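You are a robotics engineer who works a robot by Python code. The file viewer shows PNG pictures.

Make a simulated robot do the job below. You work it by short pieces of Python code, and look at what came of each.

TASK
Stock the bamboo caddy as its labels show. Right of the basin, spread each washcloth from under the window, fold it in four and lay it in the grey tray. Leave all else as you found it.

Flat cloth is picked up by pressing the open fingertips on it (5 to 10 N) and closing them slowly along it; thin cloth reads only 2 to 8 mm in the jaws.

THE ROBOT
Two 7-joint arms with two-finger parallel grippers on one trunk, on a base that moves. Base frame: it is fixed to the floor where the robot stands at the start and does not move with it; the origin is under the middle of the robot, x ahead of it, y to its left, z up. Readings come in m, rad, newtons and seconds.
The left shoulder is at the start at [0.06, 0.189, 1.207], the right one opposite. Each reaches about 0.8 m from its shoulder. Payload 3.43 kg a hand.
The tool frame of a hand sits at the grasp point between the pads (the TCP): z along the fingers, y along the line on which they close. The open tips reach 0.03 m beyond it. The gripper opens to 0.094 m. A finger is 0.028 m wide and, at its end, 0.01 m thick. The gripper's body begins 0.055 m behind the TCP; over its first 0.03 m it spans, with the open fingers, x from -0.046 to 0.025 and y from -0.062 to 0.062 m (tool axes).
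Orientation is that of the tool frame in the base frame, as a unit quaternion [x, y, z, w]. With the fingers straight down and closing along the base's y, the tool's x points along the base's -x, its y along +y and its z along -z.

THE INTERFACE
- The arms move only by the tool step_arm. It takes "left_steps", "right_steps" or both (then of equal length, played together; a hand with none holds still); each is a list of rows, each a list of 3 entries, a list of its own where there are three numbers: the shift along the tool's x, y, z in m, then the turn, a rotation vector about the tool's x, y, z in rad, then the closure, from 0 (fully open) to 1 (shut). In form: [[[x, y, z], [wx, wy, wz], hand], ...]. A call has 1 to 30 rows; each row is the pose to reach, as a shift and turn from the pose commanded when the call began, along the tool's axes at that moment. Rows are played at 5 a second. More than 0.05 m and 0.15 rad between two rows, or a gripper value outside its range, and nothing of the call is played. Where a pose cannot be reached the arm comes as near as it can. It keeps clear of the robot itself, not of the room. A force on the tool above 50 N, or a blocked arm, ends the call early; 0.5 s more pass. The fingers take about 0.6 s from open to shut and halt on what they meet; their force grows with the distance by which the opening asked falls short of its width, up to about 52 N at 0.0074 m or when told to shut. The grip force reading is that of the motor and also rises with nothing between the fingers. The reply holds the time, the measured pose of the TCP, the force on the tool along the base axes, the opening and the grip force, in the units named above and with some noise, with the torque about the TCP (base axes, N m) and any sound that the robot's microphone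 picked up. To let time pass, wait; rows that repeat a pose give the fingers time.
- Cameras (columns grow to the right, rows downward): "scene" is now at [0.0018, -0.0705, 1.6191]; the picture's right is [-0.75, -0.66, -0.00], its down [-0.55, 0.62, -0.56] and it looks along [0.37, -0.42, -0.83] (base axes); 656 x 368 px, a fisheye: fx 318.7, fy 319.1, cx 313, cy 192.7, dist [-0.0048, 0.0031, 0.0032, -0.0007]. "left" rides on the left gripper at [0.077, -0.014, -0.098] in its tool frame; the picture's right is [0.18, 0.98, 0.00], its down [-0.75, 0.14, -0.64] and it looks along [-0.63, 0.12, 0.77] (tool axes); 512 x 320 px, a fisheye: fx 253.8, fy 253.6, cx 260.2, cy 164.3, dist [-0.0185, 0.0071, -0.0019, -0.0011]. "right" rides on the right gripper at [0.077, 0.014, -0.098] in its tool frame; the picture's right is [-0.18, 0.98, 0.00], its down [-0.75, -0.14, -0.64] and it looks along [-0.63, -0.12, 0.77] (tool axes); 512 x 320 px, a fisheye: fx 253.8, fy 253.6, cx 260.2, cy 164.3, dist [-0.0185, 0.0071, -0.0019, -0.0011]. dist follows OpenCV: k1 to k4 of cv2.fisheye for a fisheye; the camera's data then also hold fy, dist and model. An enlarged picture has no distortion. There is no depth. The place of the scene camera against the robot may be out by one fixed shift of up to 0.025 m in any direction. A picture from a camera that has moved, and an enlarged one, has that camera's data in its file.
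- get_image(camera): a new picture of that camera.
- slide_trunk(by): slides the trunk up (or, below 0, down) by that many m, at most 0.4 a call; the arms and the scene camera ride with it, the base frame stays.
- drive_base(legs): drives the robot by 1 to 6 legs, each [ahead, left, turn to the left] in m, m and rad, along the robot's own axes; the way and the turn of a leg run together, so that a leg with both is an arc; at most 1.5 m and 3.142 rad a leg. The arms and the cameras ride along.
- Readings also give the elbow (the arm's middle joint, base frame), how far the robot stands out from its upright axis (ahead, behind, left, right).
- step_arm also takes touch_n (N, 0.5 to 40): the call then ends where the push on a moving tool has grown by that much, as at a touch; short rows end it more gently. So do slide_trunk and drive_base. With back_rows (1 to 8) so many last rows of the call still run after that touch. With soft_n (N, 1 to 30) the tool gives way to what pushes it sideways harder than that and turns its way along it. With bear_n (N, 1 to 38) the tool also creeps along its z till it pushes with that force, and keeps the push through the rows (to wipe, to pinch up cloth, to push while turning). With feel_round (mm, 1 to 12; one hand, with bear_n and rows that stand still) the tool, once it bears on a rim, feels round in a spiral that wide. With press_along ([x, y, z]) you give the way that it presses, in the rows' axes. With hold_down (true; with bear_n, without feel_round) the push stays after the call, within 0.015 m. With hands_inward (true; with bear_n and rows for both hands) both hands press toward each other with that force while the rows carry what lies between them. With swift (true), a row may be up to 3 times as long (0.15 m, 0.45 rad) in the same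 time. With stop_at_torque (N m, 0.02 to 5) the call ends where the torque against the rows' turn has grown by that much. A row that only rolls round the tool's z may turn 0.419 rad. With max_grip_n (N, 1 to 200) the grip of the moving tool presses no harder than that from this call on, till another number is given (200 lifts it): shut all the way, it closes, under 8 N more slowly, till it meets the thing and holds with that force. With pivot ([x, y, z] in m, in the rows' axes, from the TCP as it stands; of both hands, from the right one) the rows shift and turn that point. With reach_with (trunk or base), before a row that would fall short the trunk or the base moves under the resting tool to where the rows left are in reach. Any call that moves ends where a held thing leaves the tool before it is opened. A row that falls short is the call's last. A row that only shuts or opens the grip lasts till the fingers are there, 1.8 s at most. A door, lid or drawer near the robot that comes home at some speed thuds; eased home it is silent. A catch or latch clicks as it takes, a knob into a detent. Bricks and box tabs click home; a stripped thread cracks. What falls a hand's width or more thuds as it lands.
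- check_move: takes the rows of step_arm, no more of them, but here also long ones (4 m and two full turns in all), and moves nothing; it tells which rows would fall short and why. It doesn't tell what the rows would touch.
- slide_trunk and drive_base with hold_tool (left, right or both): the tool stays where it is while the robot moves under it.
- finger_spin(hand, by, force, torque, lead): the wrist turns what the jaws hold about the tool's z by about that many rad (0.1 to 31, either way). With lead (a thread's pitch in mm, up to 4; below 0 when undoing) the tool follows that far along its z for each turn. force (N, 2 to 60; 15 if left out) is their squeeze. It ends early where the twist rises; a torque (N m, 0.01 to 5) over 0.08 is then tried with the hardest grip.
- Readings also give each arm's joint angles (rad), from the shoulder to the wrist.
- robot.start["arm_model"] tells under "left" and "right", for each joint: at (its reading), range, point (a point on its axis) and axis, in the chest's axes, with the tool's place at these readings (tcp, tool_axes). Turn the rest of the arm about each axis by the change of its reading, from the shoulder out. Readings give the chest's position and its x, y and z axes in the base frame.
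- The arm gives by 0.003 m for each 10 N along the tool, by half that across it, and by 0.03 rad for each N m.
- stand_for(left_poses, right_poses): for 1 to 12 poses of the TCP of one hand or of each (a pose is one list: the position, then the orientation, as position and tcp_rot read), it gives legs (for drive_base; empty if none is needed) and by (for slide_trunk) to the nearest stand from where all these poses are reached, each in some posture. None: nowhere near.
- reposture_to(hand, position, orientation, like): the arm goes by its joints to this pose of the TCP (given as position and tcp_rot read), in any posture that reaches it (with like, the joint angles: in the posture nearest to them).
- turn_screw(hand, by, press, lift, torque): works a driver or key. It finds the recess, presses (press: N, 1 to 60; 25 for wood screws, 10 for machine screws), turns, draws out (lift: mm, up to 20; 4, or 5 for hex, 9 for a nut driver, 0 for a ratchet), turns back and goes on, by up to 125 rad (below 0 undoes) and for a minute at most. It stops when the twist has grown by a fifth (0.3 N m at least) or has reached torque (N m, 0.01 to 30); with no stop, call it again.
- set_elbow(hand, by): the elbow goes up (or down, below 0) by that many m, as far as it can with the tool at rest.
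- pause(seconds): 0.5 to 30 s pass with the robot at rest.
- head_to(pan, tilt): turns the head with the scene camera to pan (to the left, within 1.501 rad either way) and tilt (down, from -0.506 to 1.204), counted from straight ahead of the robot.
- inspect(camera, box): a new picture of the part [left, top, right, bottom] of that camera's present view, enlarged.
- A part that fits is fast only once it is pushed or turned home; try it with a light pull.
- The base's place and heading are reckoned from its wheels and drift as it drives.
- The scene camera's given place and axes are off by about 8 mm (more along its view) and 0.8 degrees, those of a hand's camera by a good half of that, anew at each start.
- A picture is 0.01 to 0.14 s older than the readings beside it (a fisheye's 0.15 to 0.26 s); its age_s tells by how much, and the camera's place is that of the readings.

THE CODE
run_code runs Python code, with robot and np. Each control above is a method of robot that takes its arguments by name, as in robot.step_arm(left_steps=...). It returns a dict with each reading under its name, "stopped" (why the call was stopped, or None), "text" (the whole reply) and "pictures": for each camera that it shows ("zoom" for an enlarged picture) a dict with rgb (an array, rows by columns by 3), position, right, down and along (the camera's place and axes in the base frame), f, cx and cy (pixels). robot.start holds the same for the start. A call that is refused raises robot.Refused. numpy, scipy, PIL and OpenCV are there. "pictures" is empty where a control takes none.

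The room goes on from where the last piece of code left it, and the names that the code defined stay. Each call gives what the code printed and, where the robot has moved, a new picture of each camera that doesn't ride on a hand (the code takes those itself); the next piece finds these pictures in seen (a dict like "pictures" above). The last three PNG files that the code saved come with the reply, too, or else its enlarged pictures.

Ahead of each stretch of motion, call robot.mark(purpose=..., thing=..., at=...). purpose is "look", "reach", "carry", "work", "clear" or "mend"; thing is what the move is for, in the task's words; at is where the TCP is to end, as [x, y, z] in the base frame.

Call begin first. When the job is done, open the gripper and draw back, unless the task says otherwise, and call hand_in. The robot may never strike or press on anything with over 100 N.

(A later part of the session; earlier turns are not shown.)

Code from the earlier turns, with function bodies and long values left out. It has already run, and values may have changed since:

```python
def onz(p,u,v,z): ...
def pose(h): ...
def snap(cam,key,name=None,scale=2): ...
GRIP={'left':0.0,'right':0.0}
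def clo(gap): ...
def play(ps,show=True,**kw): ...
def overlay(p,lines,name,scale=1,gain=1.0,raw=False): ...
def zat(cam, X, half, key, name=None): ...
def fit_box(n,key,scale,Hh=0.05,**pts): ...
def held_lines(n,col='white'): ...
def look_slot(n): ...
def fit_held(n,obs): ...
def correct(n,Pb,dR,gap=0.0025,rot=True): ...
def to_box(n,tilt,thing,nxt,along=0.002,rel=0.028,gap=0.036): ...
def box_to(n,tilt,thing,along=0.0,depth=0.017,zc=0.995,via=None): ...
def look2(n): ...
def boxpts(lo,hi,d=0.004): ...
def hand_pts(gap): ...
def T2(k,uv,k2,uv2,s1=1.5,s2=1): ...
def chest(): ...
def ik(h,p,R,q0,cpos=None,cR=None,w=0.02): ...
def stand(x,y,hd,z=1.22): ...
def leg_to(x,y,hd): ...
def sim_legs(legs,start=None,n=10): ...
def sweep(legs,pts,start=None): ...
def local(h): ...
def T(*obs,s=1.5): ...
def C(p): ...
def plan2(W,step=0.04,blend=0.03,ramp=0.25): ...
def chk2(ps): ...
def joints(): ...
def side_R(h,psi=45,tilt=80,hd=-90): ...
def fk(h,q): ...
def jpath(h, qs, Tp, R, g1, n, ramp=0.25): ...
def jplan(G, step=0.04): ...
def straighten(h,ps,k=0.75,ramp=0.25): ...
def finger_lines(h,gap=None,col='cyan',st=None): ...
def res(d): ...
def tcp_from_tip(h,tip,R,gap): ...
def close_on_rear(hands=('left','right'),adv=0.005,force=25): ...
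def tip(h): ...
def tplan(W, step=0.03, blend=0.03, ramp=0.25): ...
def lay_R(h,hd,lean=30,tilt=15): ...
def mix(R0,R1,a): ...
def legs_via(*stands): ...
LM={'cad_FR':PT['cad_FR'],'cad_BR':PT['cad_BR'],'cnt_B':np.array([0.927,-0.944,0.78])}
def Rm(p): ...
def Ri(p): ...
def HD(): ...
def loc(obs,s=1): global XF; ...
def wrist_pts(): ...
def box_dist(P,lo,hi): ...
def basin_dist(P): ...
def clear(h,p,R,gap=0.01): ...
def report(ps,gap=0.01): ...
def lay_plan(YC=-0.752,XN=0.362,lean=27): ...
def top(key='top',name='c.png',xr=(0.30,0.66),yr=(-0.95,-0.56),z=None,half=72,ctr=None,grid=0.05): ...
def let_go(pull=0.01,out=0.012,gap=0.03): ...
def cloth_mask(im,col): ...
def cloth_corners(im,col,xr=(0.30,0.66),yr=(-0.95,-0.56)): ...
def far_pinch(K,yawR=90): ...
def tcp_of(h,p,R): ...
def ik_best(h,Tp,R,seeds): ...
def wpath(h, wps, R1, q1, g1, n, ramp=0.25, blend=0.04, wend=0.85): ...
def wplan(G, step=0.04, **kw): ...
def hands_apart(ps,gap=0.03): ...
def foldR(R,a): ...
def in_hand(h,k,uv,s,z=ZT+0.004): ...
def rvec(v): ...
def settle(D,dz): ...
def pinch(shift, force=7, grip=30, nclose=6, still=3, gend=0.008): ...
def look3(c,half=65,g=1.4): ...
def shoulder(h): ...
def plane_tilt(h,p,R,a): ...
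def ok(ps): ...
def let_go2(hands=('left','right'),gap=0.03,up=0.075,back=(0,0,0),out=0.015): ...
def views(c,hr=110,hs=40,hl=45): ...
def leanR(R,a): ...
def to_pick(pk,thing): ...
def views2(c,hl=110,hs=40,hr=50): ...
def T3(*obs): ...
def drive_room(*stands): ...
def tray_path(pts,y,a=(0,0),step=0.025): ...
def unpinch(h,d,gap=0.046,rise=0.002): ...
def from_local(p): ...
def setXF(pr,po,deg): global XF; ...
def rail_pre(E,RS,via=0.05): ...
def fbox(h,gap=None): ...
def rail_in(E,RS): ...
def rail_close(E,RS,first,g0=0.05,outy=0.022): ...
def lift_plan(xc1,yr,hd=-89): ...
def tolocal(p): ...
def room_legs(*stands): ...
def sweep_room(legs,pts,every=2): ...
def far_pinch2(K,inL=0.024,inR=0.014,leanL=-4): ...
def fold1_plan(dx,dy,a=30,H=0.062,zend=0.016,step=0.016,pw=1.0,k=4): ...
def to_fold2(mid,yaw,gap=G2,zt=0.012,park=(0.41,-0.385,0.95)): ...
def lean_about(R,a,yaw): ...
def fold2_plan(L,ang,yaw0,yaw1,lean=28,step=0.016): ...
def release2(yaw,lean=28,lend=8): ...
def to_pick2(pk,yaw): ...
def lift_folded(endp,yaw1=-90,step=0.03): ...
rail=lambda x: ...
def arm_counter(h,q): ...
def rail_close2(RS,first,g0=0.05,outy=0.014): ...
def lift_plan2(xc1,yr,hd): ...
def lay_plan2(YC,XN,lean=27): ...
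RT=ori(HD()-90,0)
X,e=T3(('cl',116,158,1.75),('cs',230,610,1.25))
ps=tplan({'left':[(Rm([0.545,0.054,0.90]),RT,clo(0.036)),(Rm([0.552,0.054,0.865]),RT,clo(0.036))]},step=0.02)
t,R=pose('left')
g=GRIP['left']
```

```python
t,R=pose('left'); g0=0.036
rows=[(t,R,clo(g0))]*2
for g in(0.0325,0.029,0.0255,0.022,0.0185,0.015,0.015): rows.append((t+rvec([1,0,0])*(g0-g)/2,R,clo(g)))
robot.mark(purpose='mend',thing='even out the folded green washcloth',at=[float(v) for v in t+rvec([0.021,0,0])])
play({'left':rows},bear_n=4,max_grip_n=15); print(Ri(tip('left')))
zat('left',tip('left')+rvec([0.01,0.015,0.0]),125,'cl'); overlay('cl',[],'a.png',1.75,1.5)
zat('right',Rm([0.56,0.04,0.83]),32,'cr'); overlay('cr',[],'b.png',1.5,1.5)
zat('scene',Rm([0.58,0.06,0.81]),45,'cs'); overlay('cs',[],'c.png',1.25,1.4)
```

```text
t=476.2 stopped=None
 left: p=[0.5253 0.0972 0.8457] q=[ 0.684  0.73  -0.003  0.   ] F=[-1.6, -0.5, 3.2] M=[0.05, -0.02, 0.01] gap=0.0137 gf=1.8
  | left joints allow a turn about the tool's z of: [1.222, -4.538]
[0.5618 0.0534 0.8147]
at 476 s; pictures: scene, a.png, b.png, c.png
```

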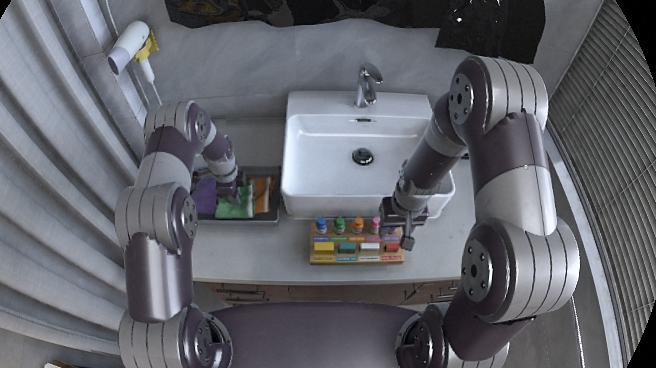

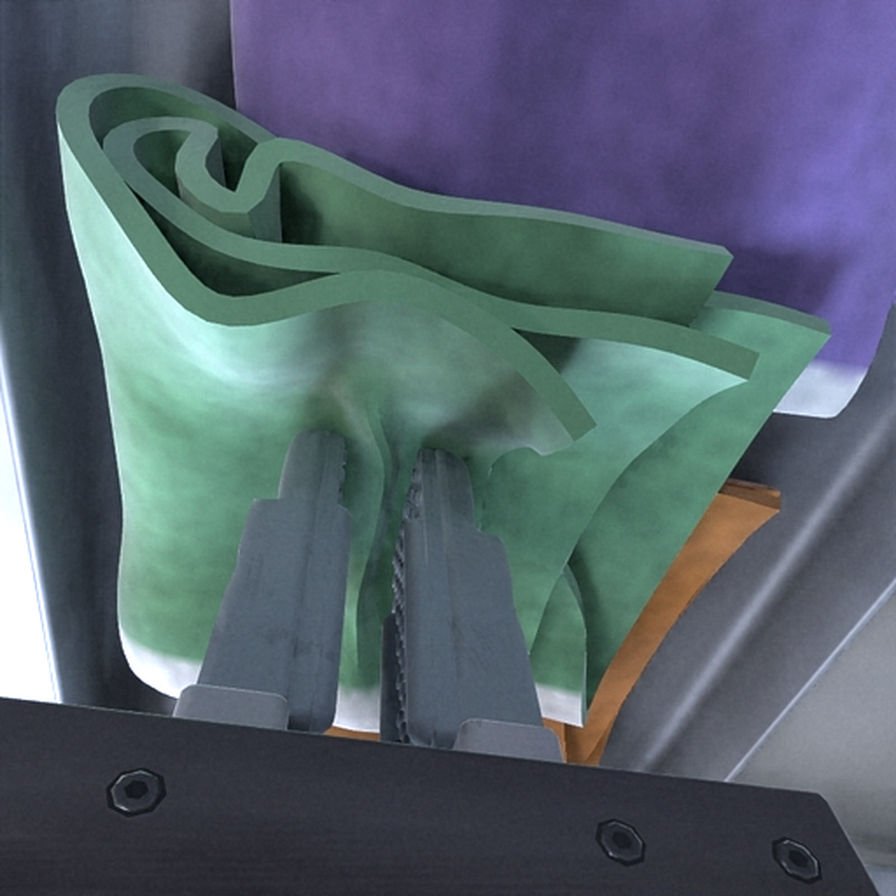

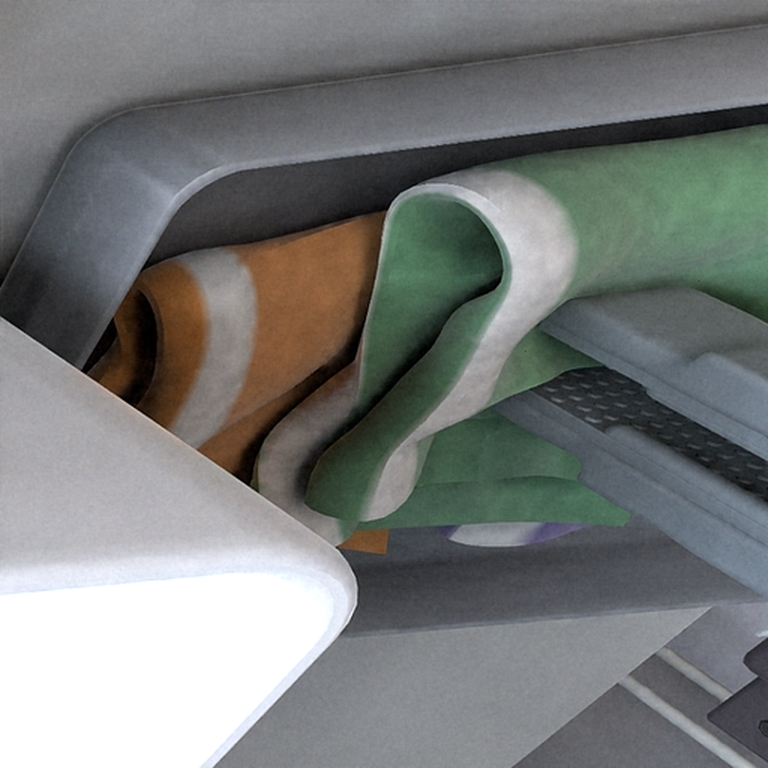

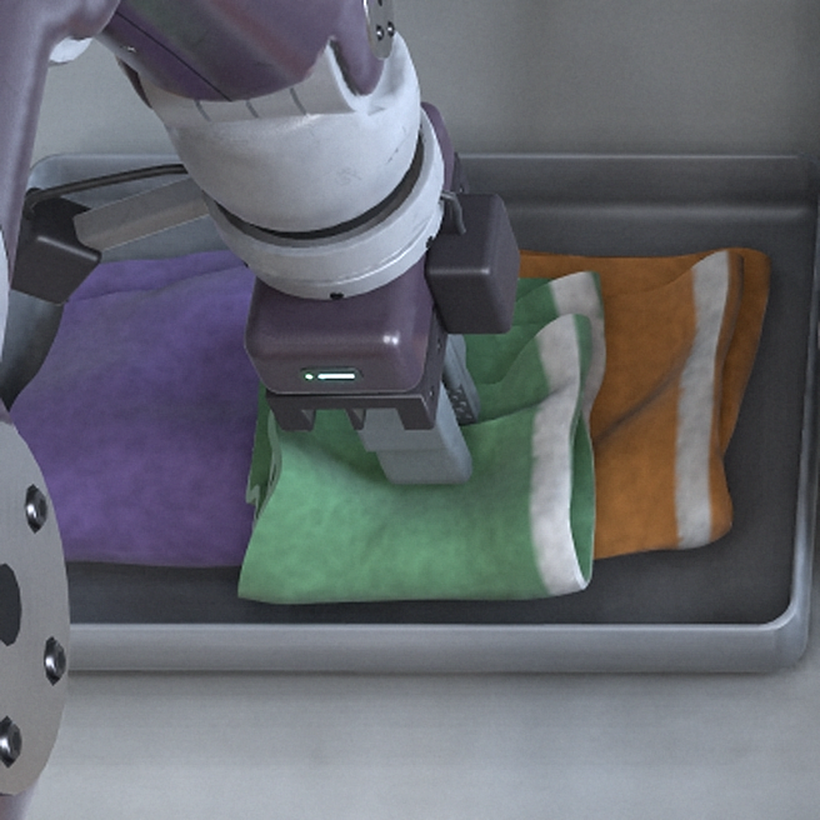

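```python
t,R=pose('left'); g0=0.0145
rows=[(t,R,GRIP['left'])]
for g in(0.0185,0.022,0.0255,0.029,0.0325,0.036,0.036): rows.append((t+rvec([1,0,0])*(g-g0)/2,R,clo(g)))
play({'left':rows},bear_n=3.5); print(Ri(tip('left')))
zat('left',tip('left')+rvec([0.01,0.015,0.0]),125,'cl'); overlay('cl',[],'a.png',1.75,1.5)
zat('right',Rm([0.56,0.04,0.83]),32,'cr'); overlay('cr',[],'b.png',1.5,1.5)
```

```text
t=478.0 stopped=None
 left: p=[0.5353 0.098  0.8455] q=[ 0.684  0.73  -0.004  0.   ] F=[-2.3, -0.8, 3.7] M=[0.07, -0.06, 0.0] gap=0.0355 gf=0.0
  | left joints allow a turn about the tool's z of: [1.222, -4.538]
[0.5718 0.0535 0.8145]
at 480 s; pictures: scene, a.png, b.png
```

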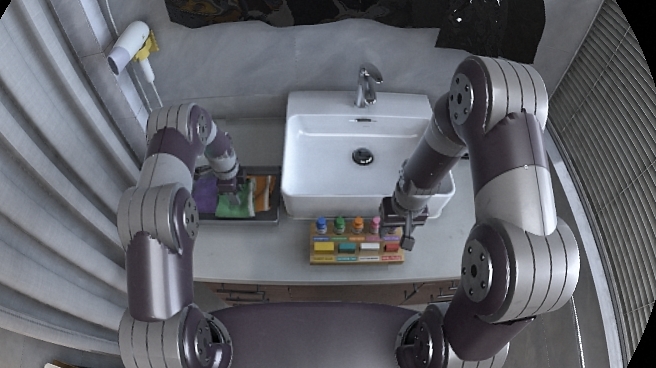

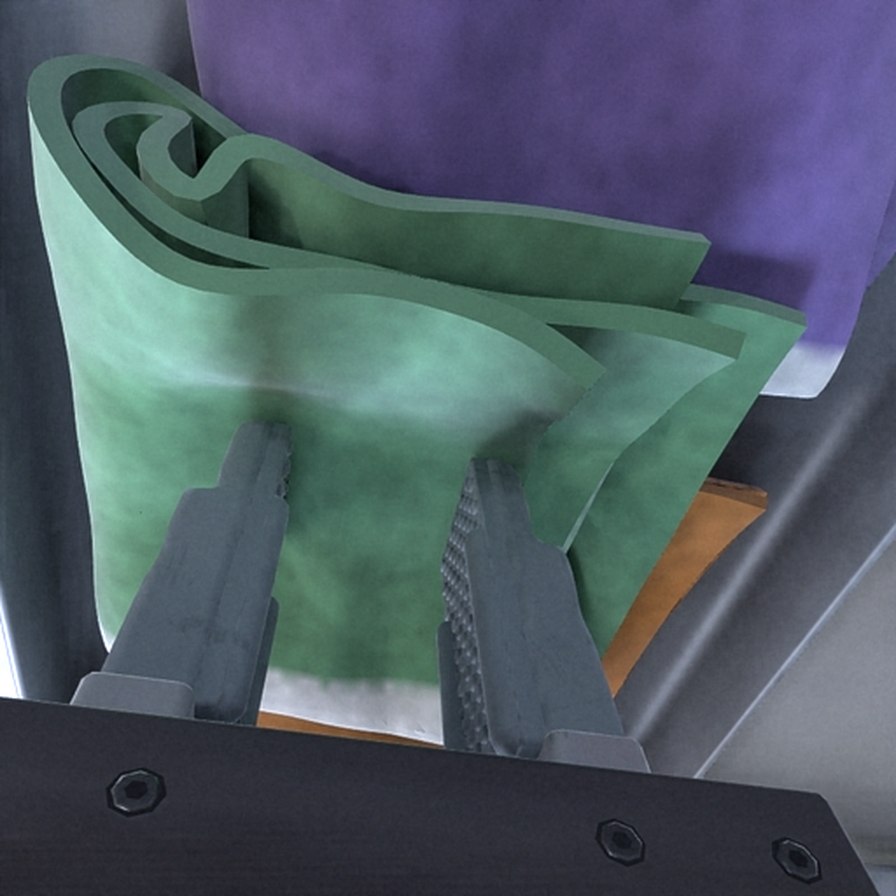

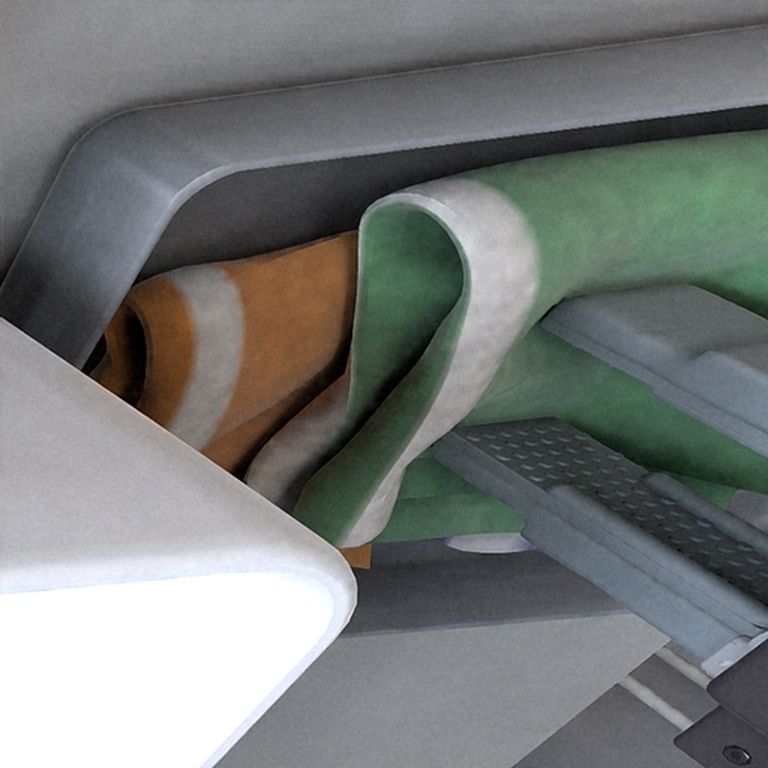

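```python
t,R=pose('left'); g=GRIP['left']
rows=[(t+rvec(d),R,g) for d in([0,0,0.005],[0,0,0.018],[-0.002,0,0.04],[-0.012,0,0.068],[-0.03,0,0.095],[-0.052,0,0.115],[-0.066,0,0.122])]
robot.mark(purpose='clear',thing='green washcloth',at=[float(v) for v in rows[-1][0]])
play({'left':rows}); print(Ri(tip('left')))
zat('left',Rm([0.59,0.07,0.82]),110,'cl'); overlay('cl',[],'a.png',1.75,1.5)
zat('scene',Rm([0.58,0.06,0.81]),45,'cs'); overlay('cs',[],'b.png',1.25,1.4)
zat('right',Rm([0.57,0.06,0.82]),40,'cr'); overlay('cr',[],'c.png',1.75,1.5)
```

```text
t=482.2 stopped=None
 left: p=[0.4693 0.093  0.966 ] q=[ 0.684  0.73  -0.001  0.002] F=[-0.6, -0.3, -0.4] M=[0.04, -0.09, 0.01] gap=0.0359 gf=0.1
  | left joints allow a turn about the tool's z of: [1.222, -4.538]
[0.5058 0.0529 0.935 ]
at 482 s; pictures: scene, a.png, b.png, c.png
```

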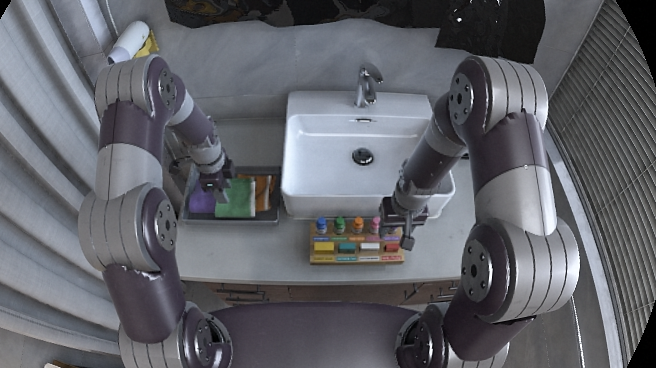

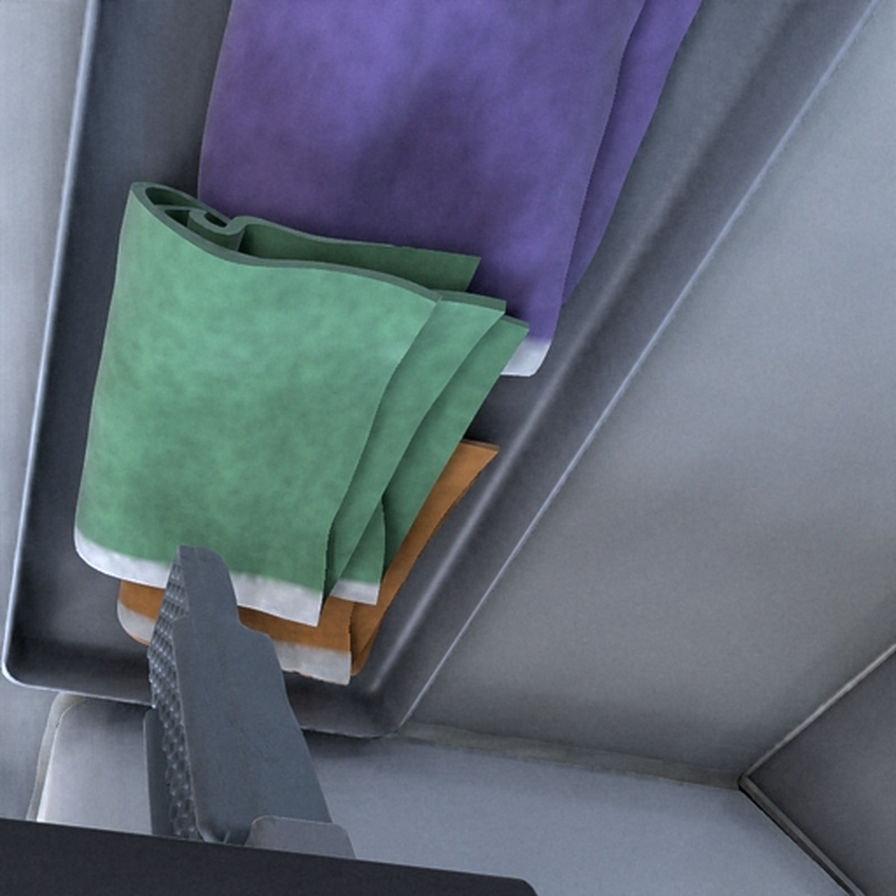

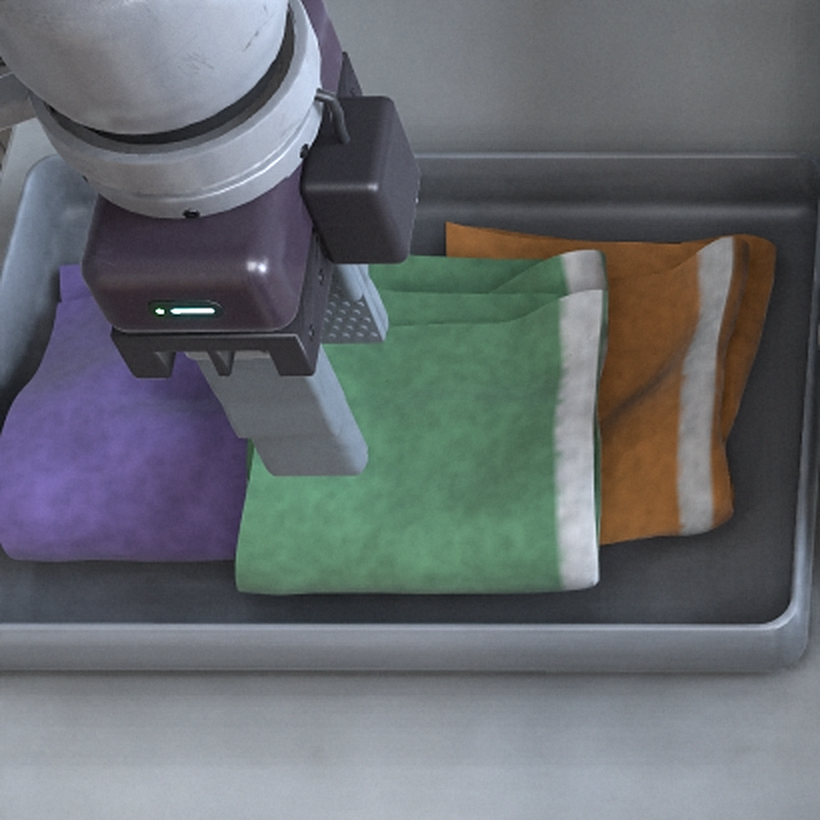

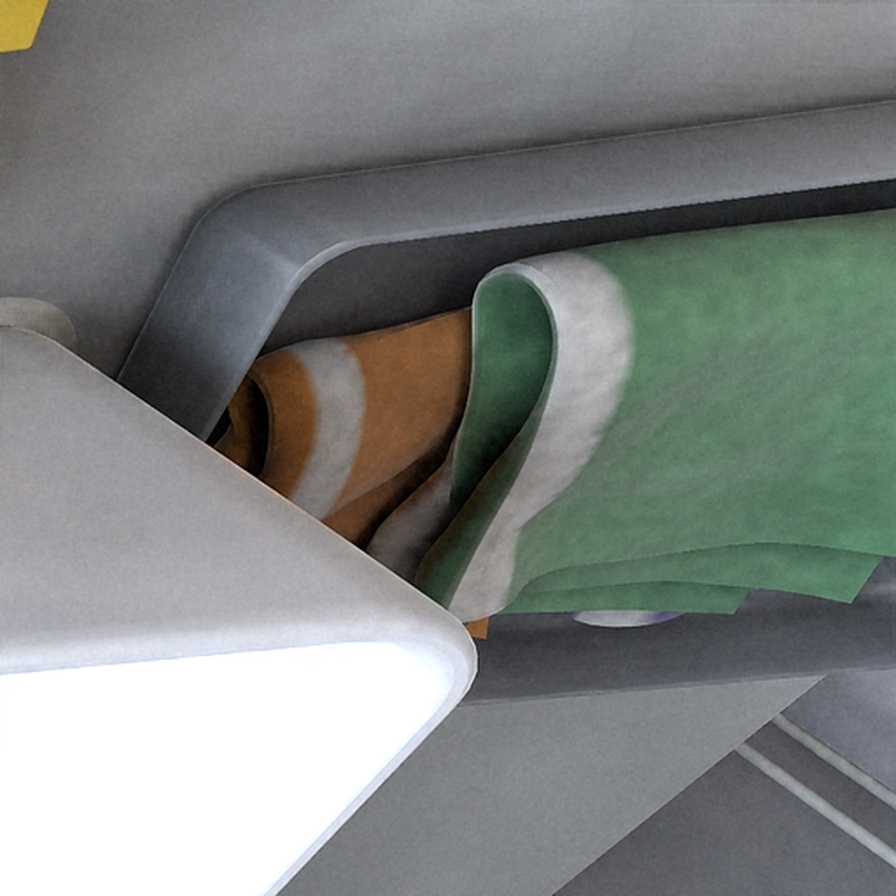

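```python
zat('right',Rm([0.59,0.11,0.83]),25,'cr2'); overlay('cr2',[],'a.png',1.5,1.6)
for n,a,b in(('second',(504,310),(851,603)),('bottom',(527,326),(735,613))):
    X,e=T3(('cl',*a,1.75),('cr',*b,1.75)); print(n,np.round(Ri(X),4),e)
X,e=T3(('cl',319,625,1.75),('cs',604,290,1.25)); print('top right',np.round(Ri(X),4),e)
X,e=T3(('cl',376,603,1.75),('cs',600,253,1.25)); print('lower right',np.round(Ri(X),4),e)
X,e=T3(('cl',74,535,1.75),('cr',515,262,1.75),('cs',596,584,1.25)); print('nose right',np.round(Ri(X),4),e)
X,e=T3(('cl',134,184,1.75),('cs',241,592,1.25)); print('nose left',np.round(Ri(X),4),e)
for n,a,z in(('top',(436,300),0.84),('third',(479,258),0.822)): print(n,np.round(Ri(onz(C('cl'),a[0]/1.75,a[1]/1.75,z)),4))
X,e=T3(('cl',498,450,1.75),('cs',447,223,1.25)); print('orange far left',np.round(Ri(X),4),e)
```

```text
second [0.6183 0.1098 0.8404] [0.0012, 0.0012]
bottom [0.6356 0.106  0.8267] [0.0009, 0.0009]
top right [ 0.6108 -0.0052  0.8368] [0.0001, 0.0001]
lower right [0.6369 0.0009 0.8225] [0.0002, 0.0002]
nose right [ 0.5114 -0.0041  0.8006] [0.001, 0.0014, 0.0021]
nose left [0.5103 0.1159 0.8019] [0.0002, 0.0002]
top [0.5993 0.1079 0.84  ]
third [0.6148 0.1189 0.822 ]
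orange far left [0.6632 0.0634 0.8049] [0.0, 0.0]
at 482 s; pictures: a.png
```

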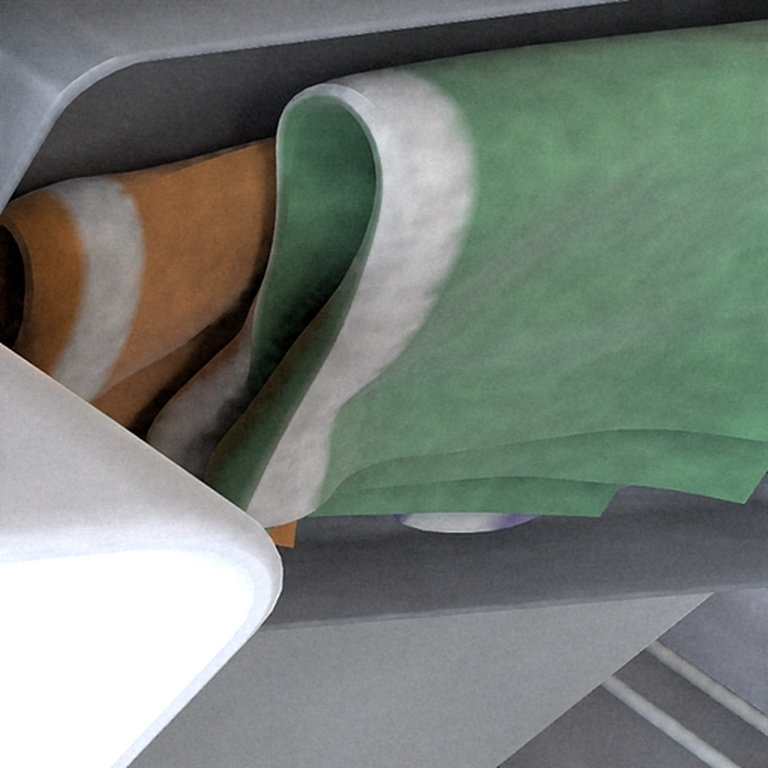

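```python
for uv in((365,430),(330,530)): print('top edge',np.round(Ri(onz(C('cl'),uv[0]/1.75,uv[1]/1.75,0.842)),4))
ps=tplan({'left':[(Rm([0.556,0.056,0.895]),RT,clo(0.036)),(Rm([0.564,0.056,0.85]),RT,clo(0.036)),(Rm([0.564,0.056,0.824]),RT,clo(0.036))]},step=0.016)
robot.mark(purpose='mend',thing='even out the folded green washcloth',at=[float(v) for v in ps['left'][-1][0]-[0,0,0.008]])
play(ps); print(Ri(tip('left')))
t,R=pose('left'); rows=[(t,R,clo(0.036))]*5+[(t,R,clo(g)) for g in(0.032,0.028,0.024,0.020,0.016,0.012)]+[(t,R,1.0)]
play({'left':rows},bear_n=4.5,max_grip_n=15); print(Ri(tip('left')))
zat('left',tip('left')+rvec([0.01,0.015,0.0]),125,'cl'); overlay('cl',[],'a.png',1.75,1.5)
zat('right',Rm([0.57,0.04,0.83]),32,'cr'); overlay('cr',[],'b.png',1.5,1.5)
zat('scene',Rm([0.58,0.06,0.81]),45,'cs'); overlay('cs',[],'c.png',1.25,1.4)
```

```text
top edge [0.5941 0.0704 0.842 ]
top edge [0.5968 0.036  0.842 ]
t=484.5 stopped=None
 left: p=[0.5271 0.1002 0.8547] q=[ 0.683  0.73   0.    -0.002] F=[0.0, -0.6, 0.3] M=[0.1, -0.03, 0.01] gap=0.0359 gf=0.1
  | left joints allow a turn about the tool's z of: [1.222, -4.538]
[0.5638 0.0565 0.8237]
t=488.3 stopped=None
 left: p=[0.5273 0.0999 0.8445] q=[ 0.684  0.73   0.002 -0.001] F=[-0.5, -0.4, 3.0] M=[0.05, -0.09, -0.05] gap=0.0039 gf=47.8
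  | left joints allow a turn about the tool's z of: [1.222, -4.538]
[0.5642 0.0562 0.8135]
at 488 s; pictures: scene, a.png, b.png, c.png
```

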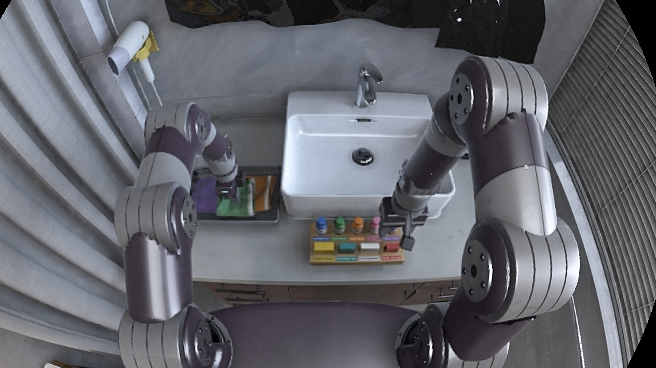

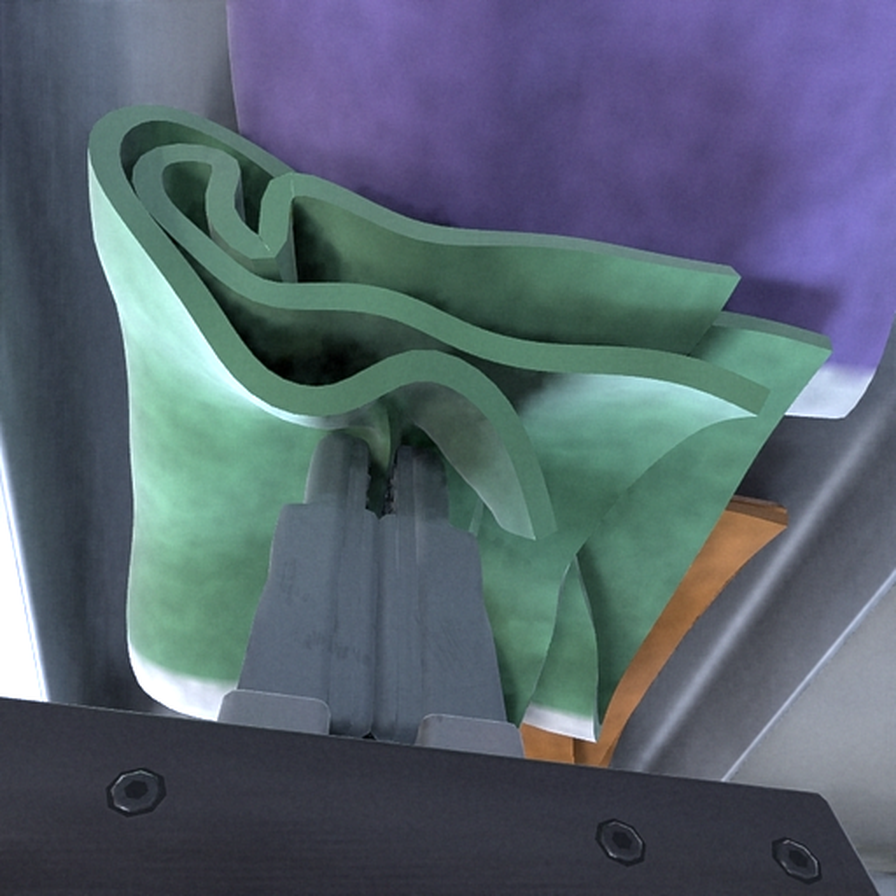

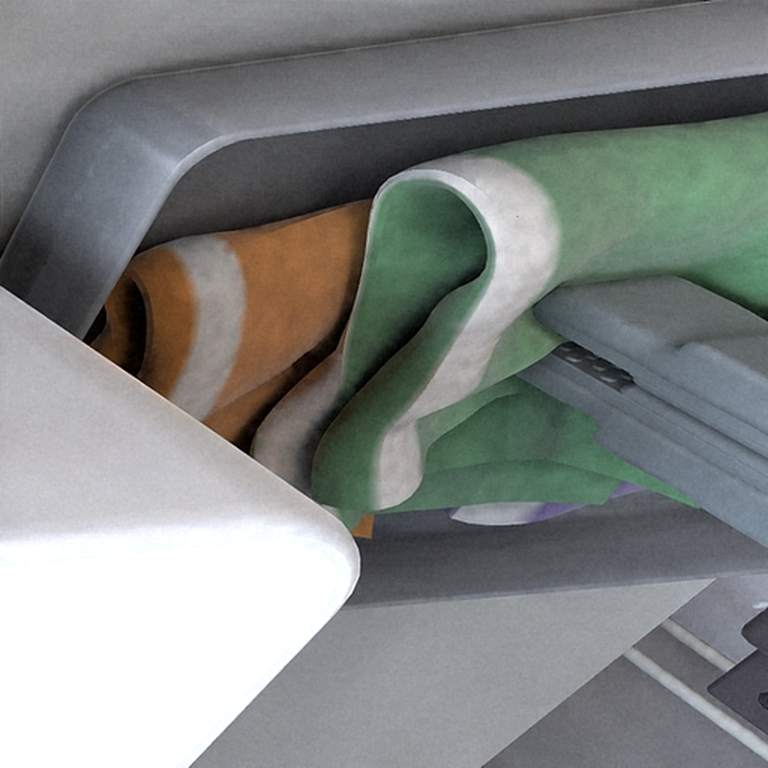

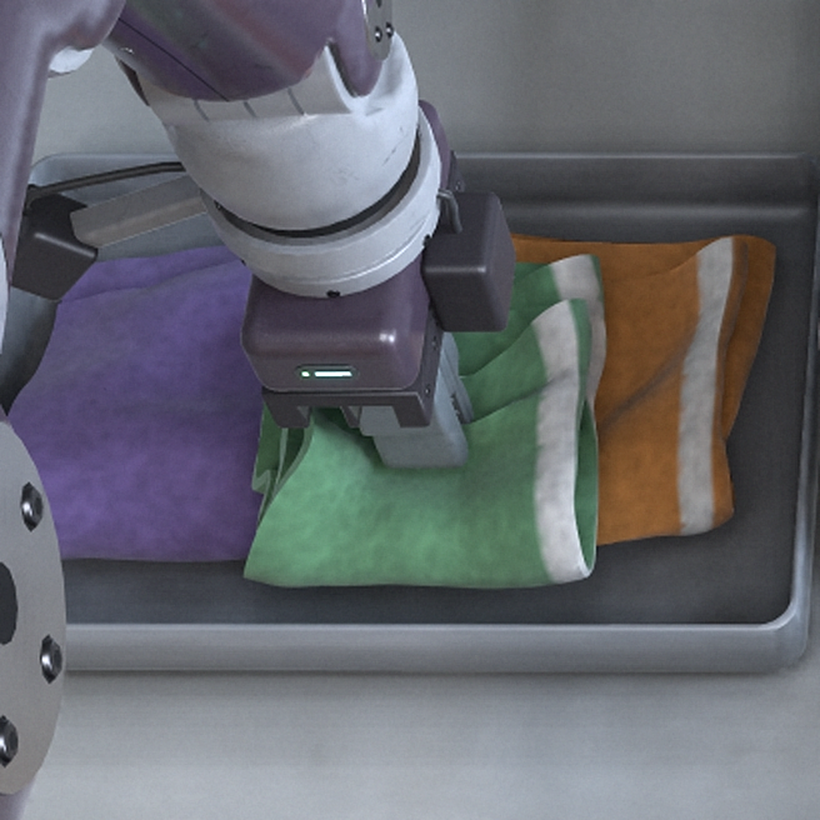

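```python
t,R=pose('left')
rows=[(t+rvec(d),R,1.0) for d in([0,0,0.006],[0.001,0,0.018],[0.005,0,0.030],[0.012,0.001,0.037],[0.019,0.001,0.038],[0.024,0.001,0.036])]
robot.mark(purpose='mend',thing='even out the folded green washcloth',at=[float(v) for v in rows[-1][0]])
play({'left':rows}); print(Ri(tip('left')))
zat('left',tip('left')+rvec([0.0,0.015,-0.015]),125,'cl'); overlay('cl',[],'a.png',1.75,1.5)
zat('right',Rm([0.57,0.04,0.83]),32,'cr'); overlay('cr',[],'b.png',1.5,1.5)
zat('scene',Rm([0.58,0.06,0.81]),45,'cs'); overlay('cs',[],'c.png',1.25,1.4)
```

```text
t=490.0 stopped=None
 left: p=[0.5505 0.1029 0.8794] q=[ 0.685  0.729  0.001 -0.001] F=[-0.6, -0.6, -0.6] M=[0.07, -0.07, -0.02] gap=0.0047 gf=18.5
  | left joints allow a turn about the tool's z of: [1.222, -4.538]
[0.5875 0.0576 0.8484]
at 490 s; pictures: scene, a.png, b.png, c.png
```

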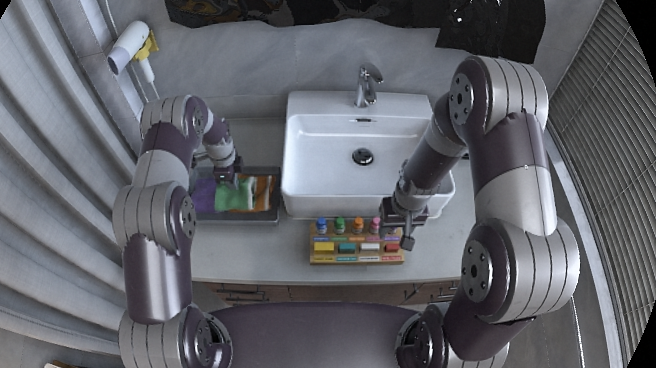

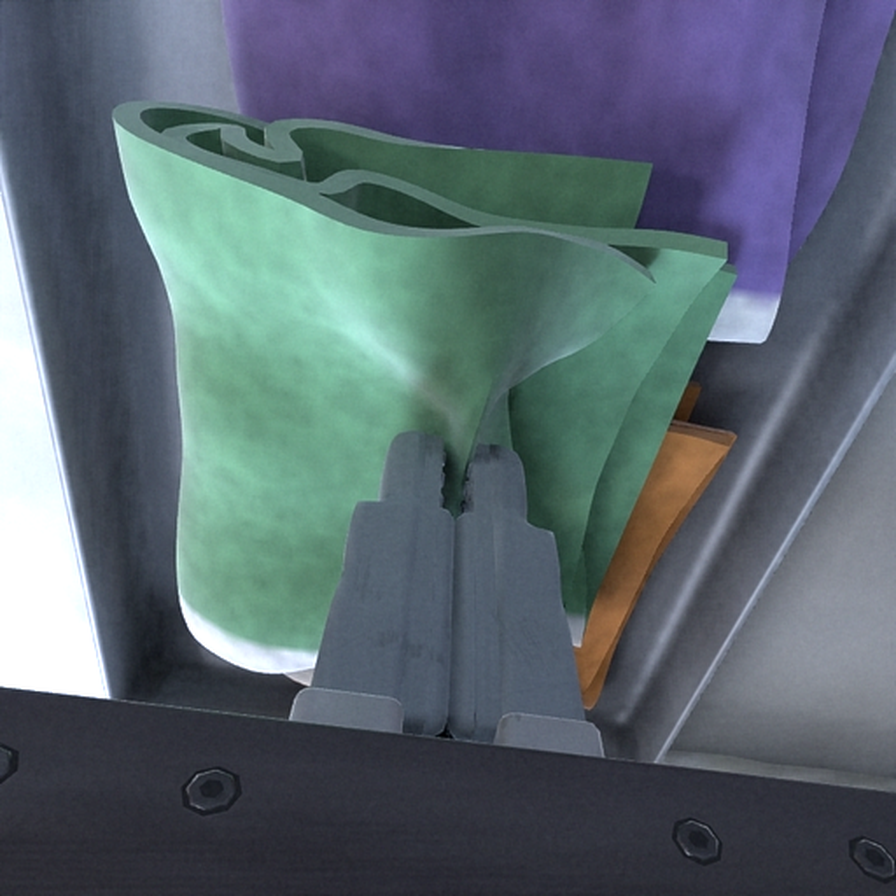

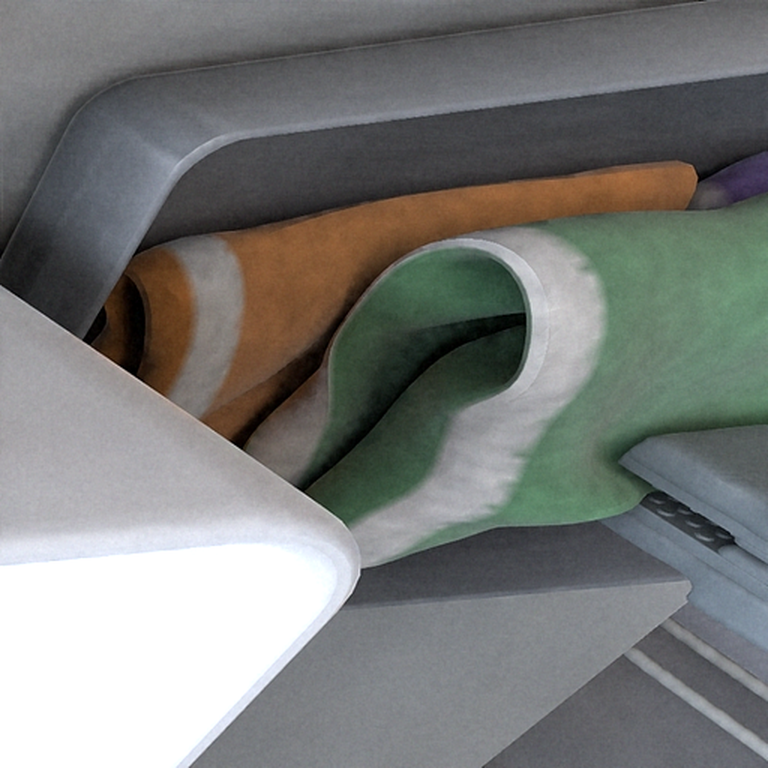

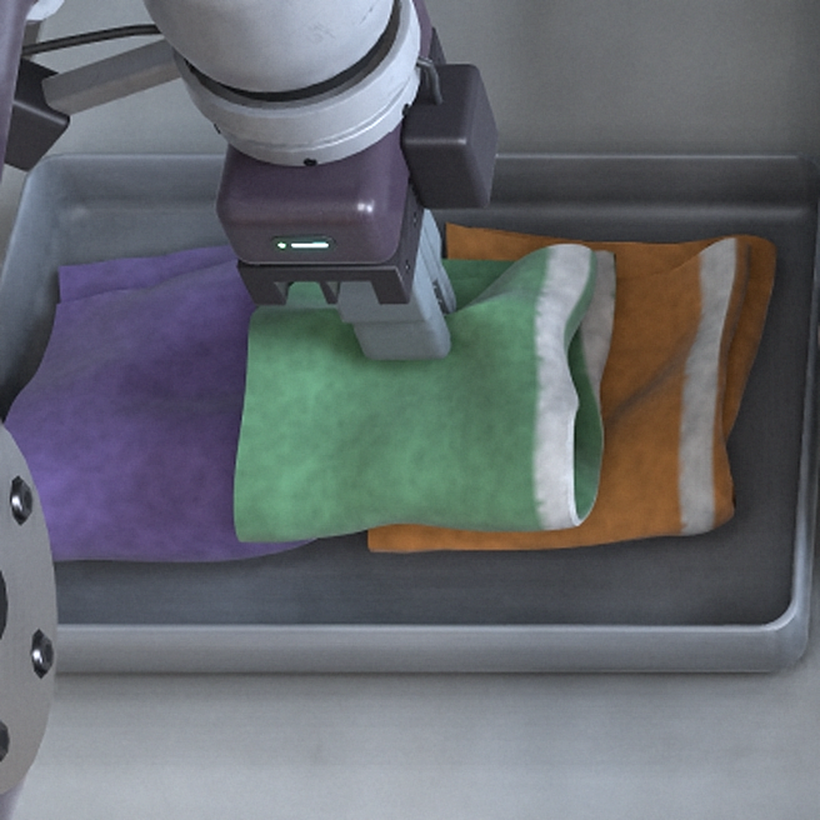

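```python
t,R=pose('left')
rows=[(t+rvec(d),R,1.0) for d in([0,0,-0.006],[0,0,-0.015],[0,0,-0.023],[0,0,-0.027])]
e=rows[-1][0]
for a in(0.2,0.4,0.6,0.8,1.0,1.0): rows.append((e+rvec([0.003*a,0,0]),R,clo(0.008+0.028*a)))
e=rows[-1][0]; g=rows[-1][2]
rows+=[(e+rvec(d),R,g) for d in([0,0,0.005],[0,0,0.018],[-0.002,0,0.04],[-0.014,0,0.066],[-0.036,0,0.09],[-0.062,0,0.108],[-0.08,0,0.115])]
robot.mark(purpose='clear',thing='green washcloth',at=[float(v) for v in rows[-1][0]])
play({'left':rows}); print(Ri(tip('left')))
zat('left',Rm([0.59,0.07,0.82]),110,'cl'); overlay('cl',[],'a.png',1.75,1.5)
zat('scene',Rm([0.58,0.06,0.81]),45,'cs'); overlay('cs',[],'b.png',1.25,1.4)
zat('right',Rm([0.58,0.08,0.82]),40,'cr'); overlay('cr',[],'c.png',1.75,1.5)
```

```text
t=494.3 stopped=None
 left: p=[0.4738 0.0973 0.9669] q=[0.685 0.729 0.002 0.   ] F=[-0.3, -1.0, -0.3] M=[0.12, -0.05, 0.0] gap=0.0363 gf=0.0
  | left joints allow a turn about the tool's z of: [1.222, -4.538]
[0.5106 0.0571 0.9359]
at 494 s; pictures: scene, a.png, b.png, c.png
```

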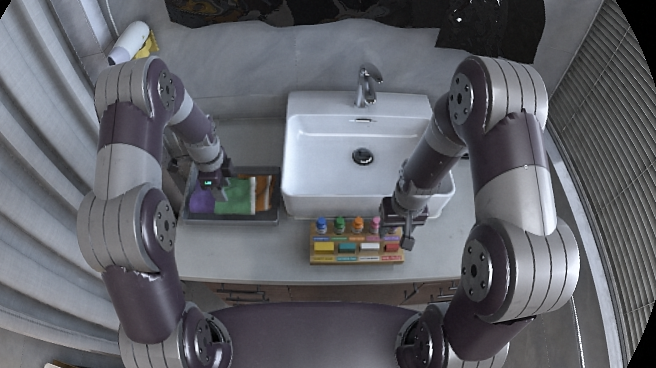

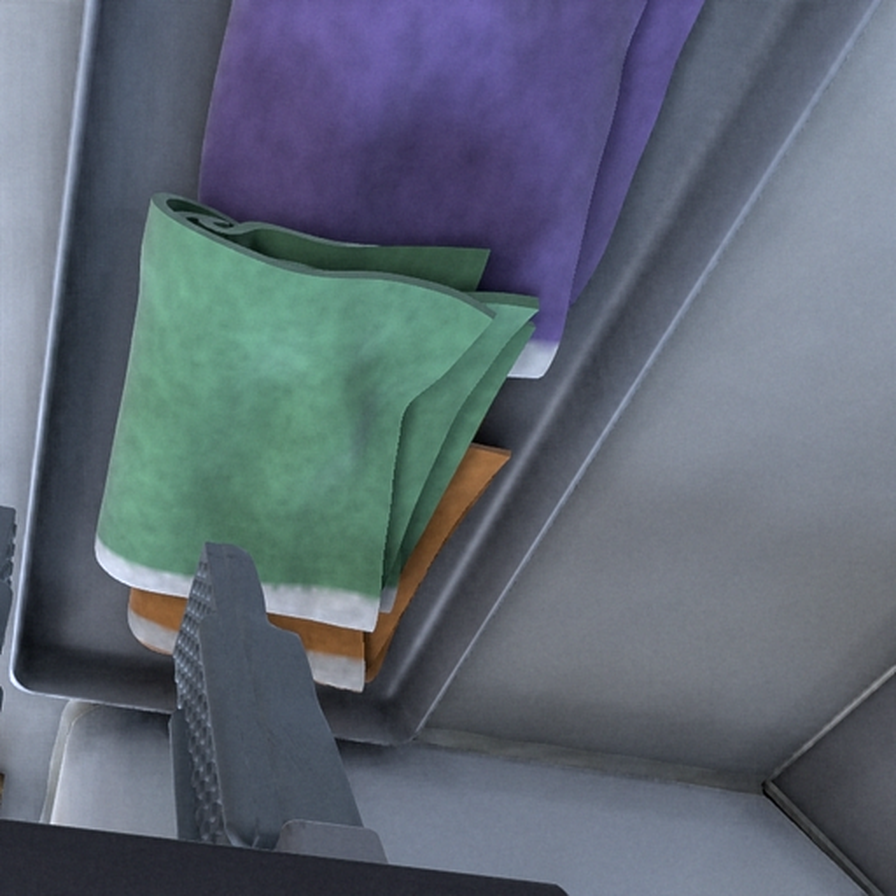

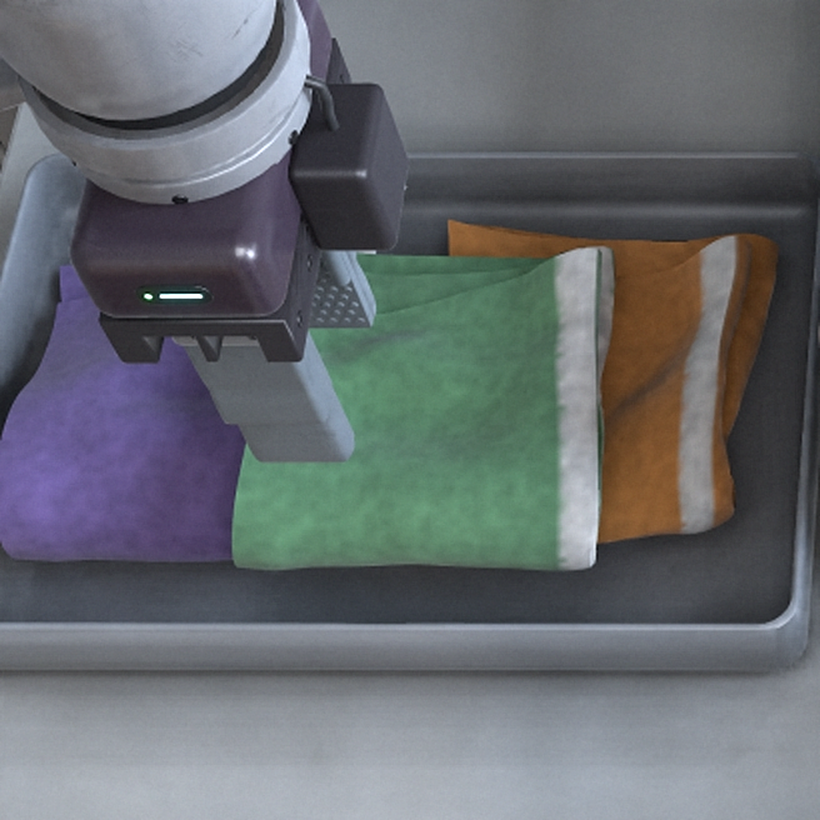

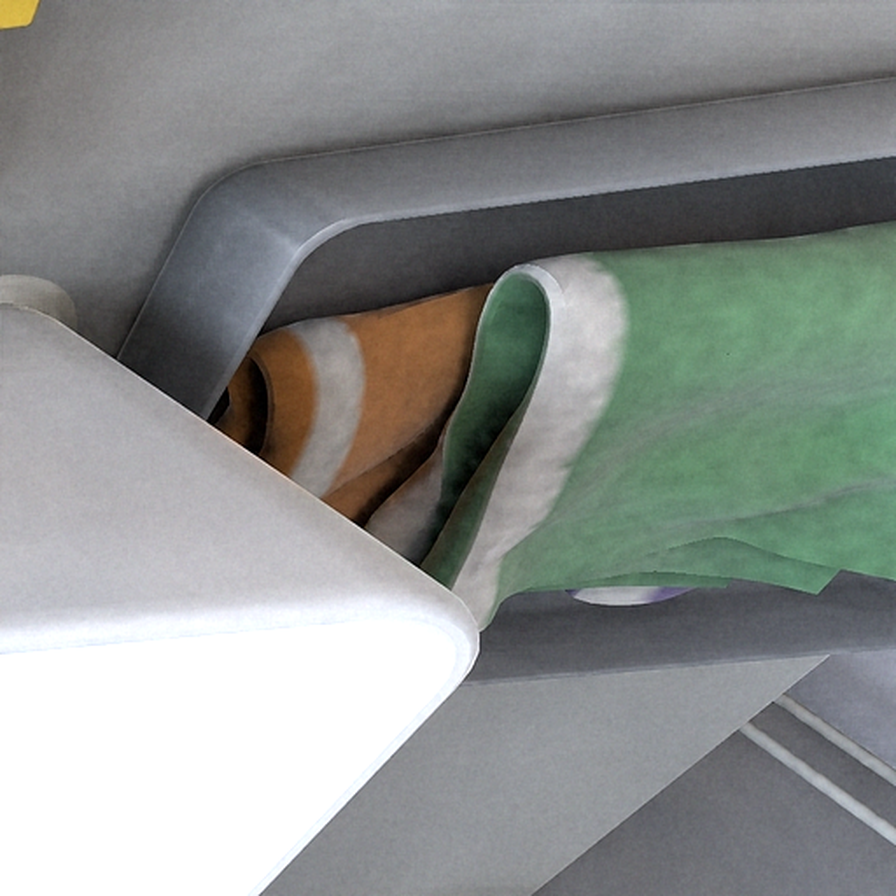

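```python
tL,RL=pose('left'); tR,RR=pose('right')
ps=plan2({'left':[(from_local([0.34,0.24,1.0]),RL,0.0)],'right':[(from_local([0.32,-0.25,1.0]),RR,0.0)]},step=0.025); t_=ok(ps); print(len(ps['left']),t_)
if 'every row' in t_:
    robot.mark(purpose='clear',thing='washcloths and caddy',at=[float(v) for v in ps['left'][-1][0]])
    play(ps)
snap('scene','SF','a.png',2)
zat('scene',Rm([0.585,0.07,0.81]),50,'SFt'); overlay('SFt',[],'b.png',1.5,1.35)
zat('scene',Rm([0.43,-0.30,0.82]),55,'SFc'); overlay('SFc',[([Rm(LM[n])],'red') for n in('cad_FR','cad_BR','cad_FL','cad_BL')],'c.png',1.5,1.3)
```

```text
6 every row is in reach
t=495.9 stopped=None
 left: p=[0.3419 0.0956 1.0005] q=[0.685 0.729 0.002 0.   ] F=[-0.2, -0.5, -0.8] M=[0.07, -0.03, 0.01] gap=0.094 gf=0.0
 right: p=[ 0.3542 -0.3939  0.9999] q=[-0.052  0.999 -0.002  0.   ] F=[-0.4, -0.5, 0.0] M=[0.05, -0.06, 0.01] gap=0.094 gf=0.0
  | left joints allow a turn about the tool's z of: [1.222, -4.712] | right joints allow a turn about the tool's z of: [3.142, -2.618]
at 496 s; pictures: scene, a.png, b.png, c.png
```

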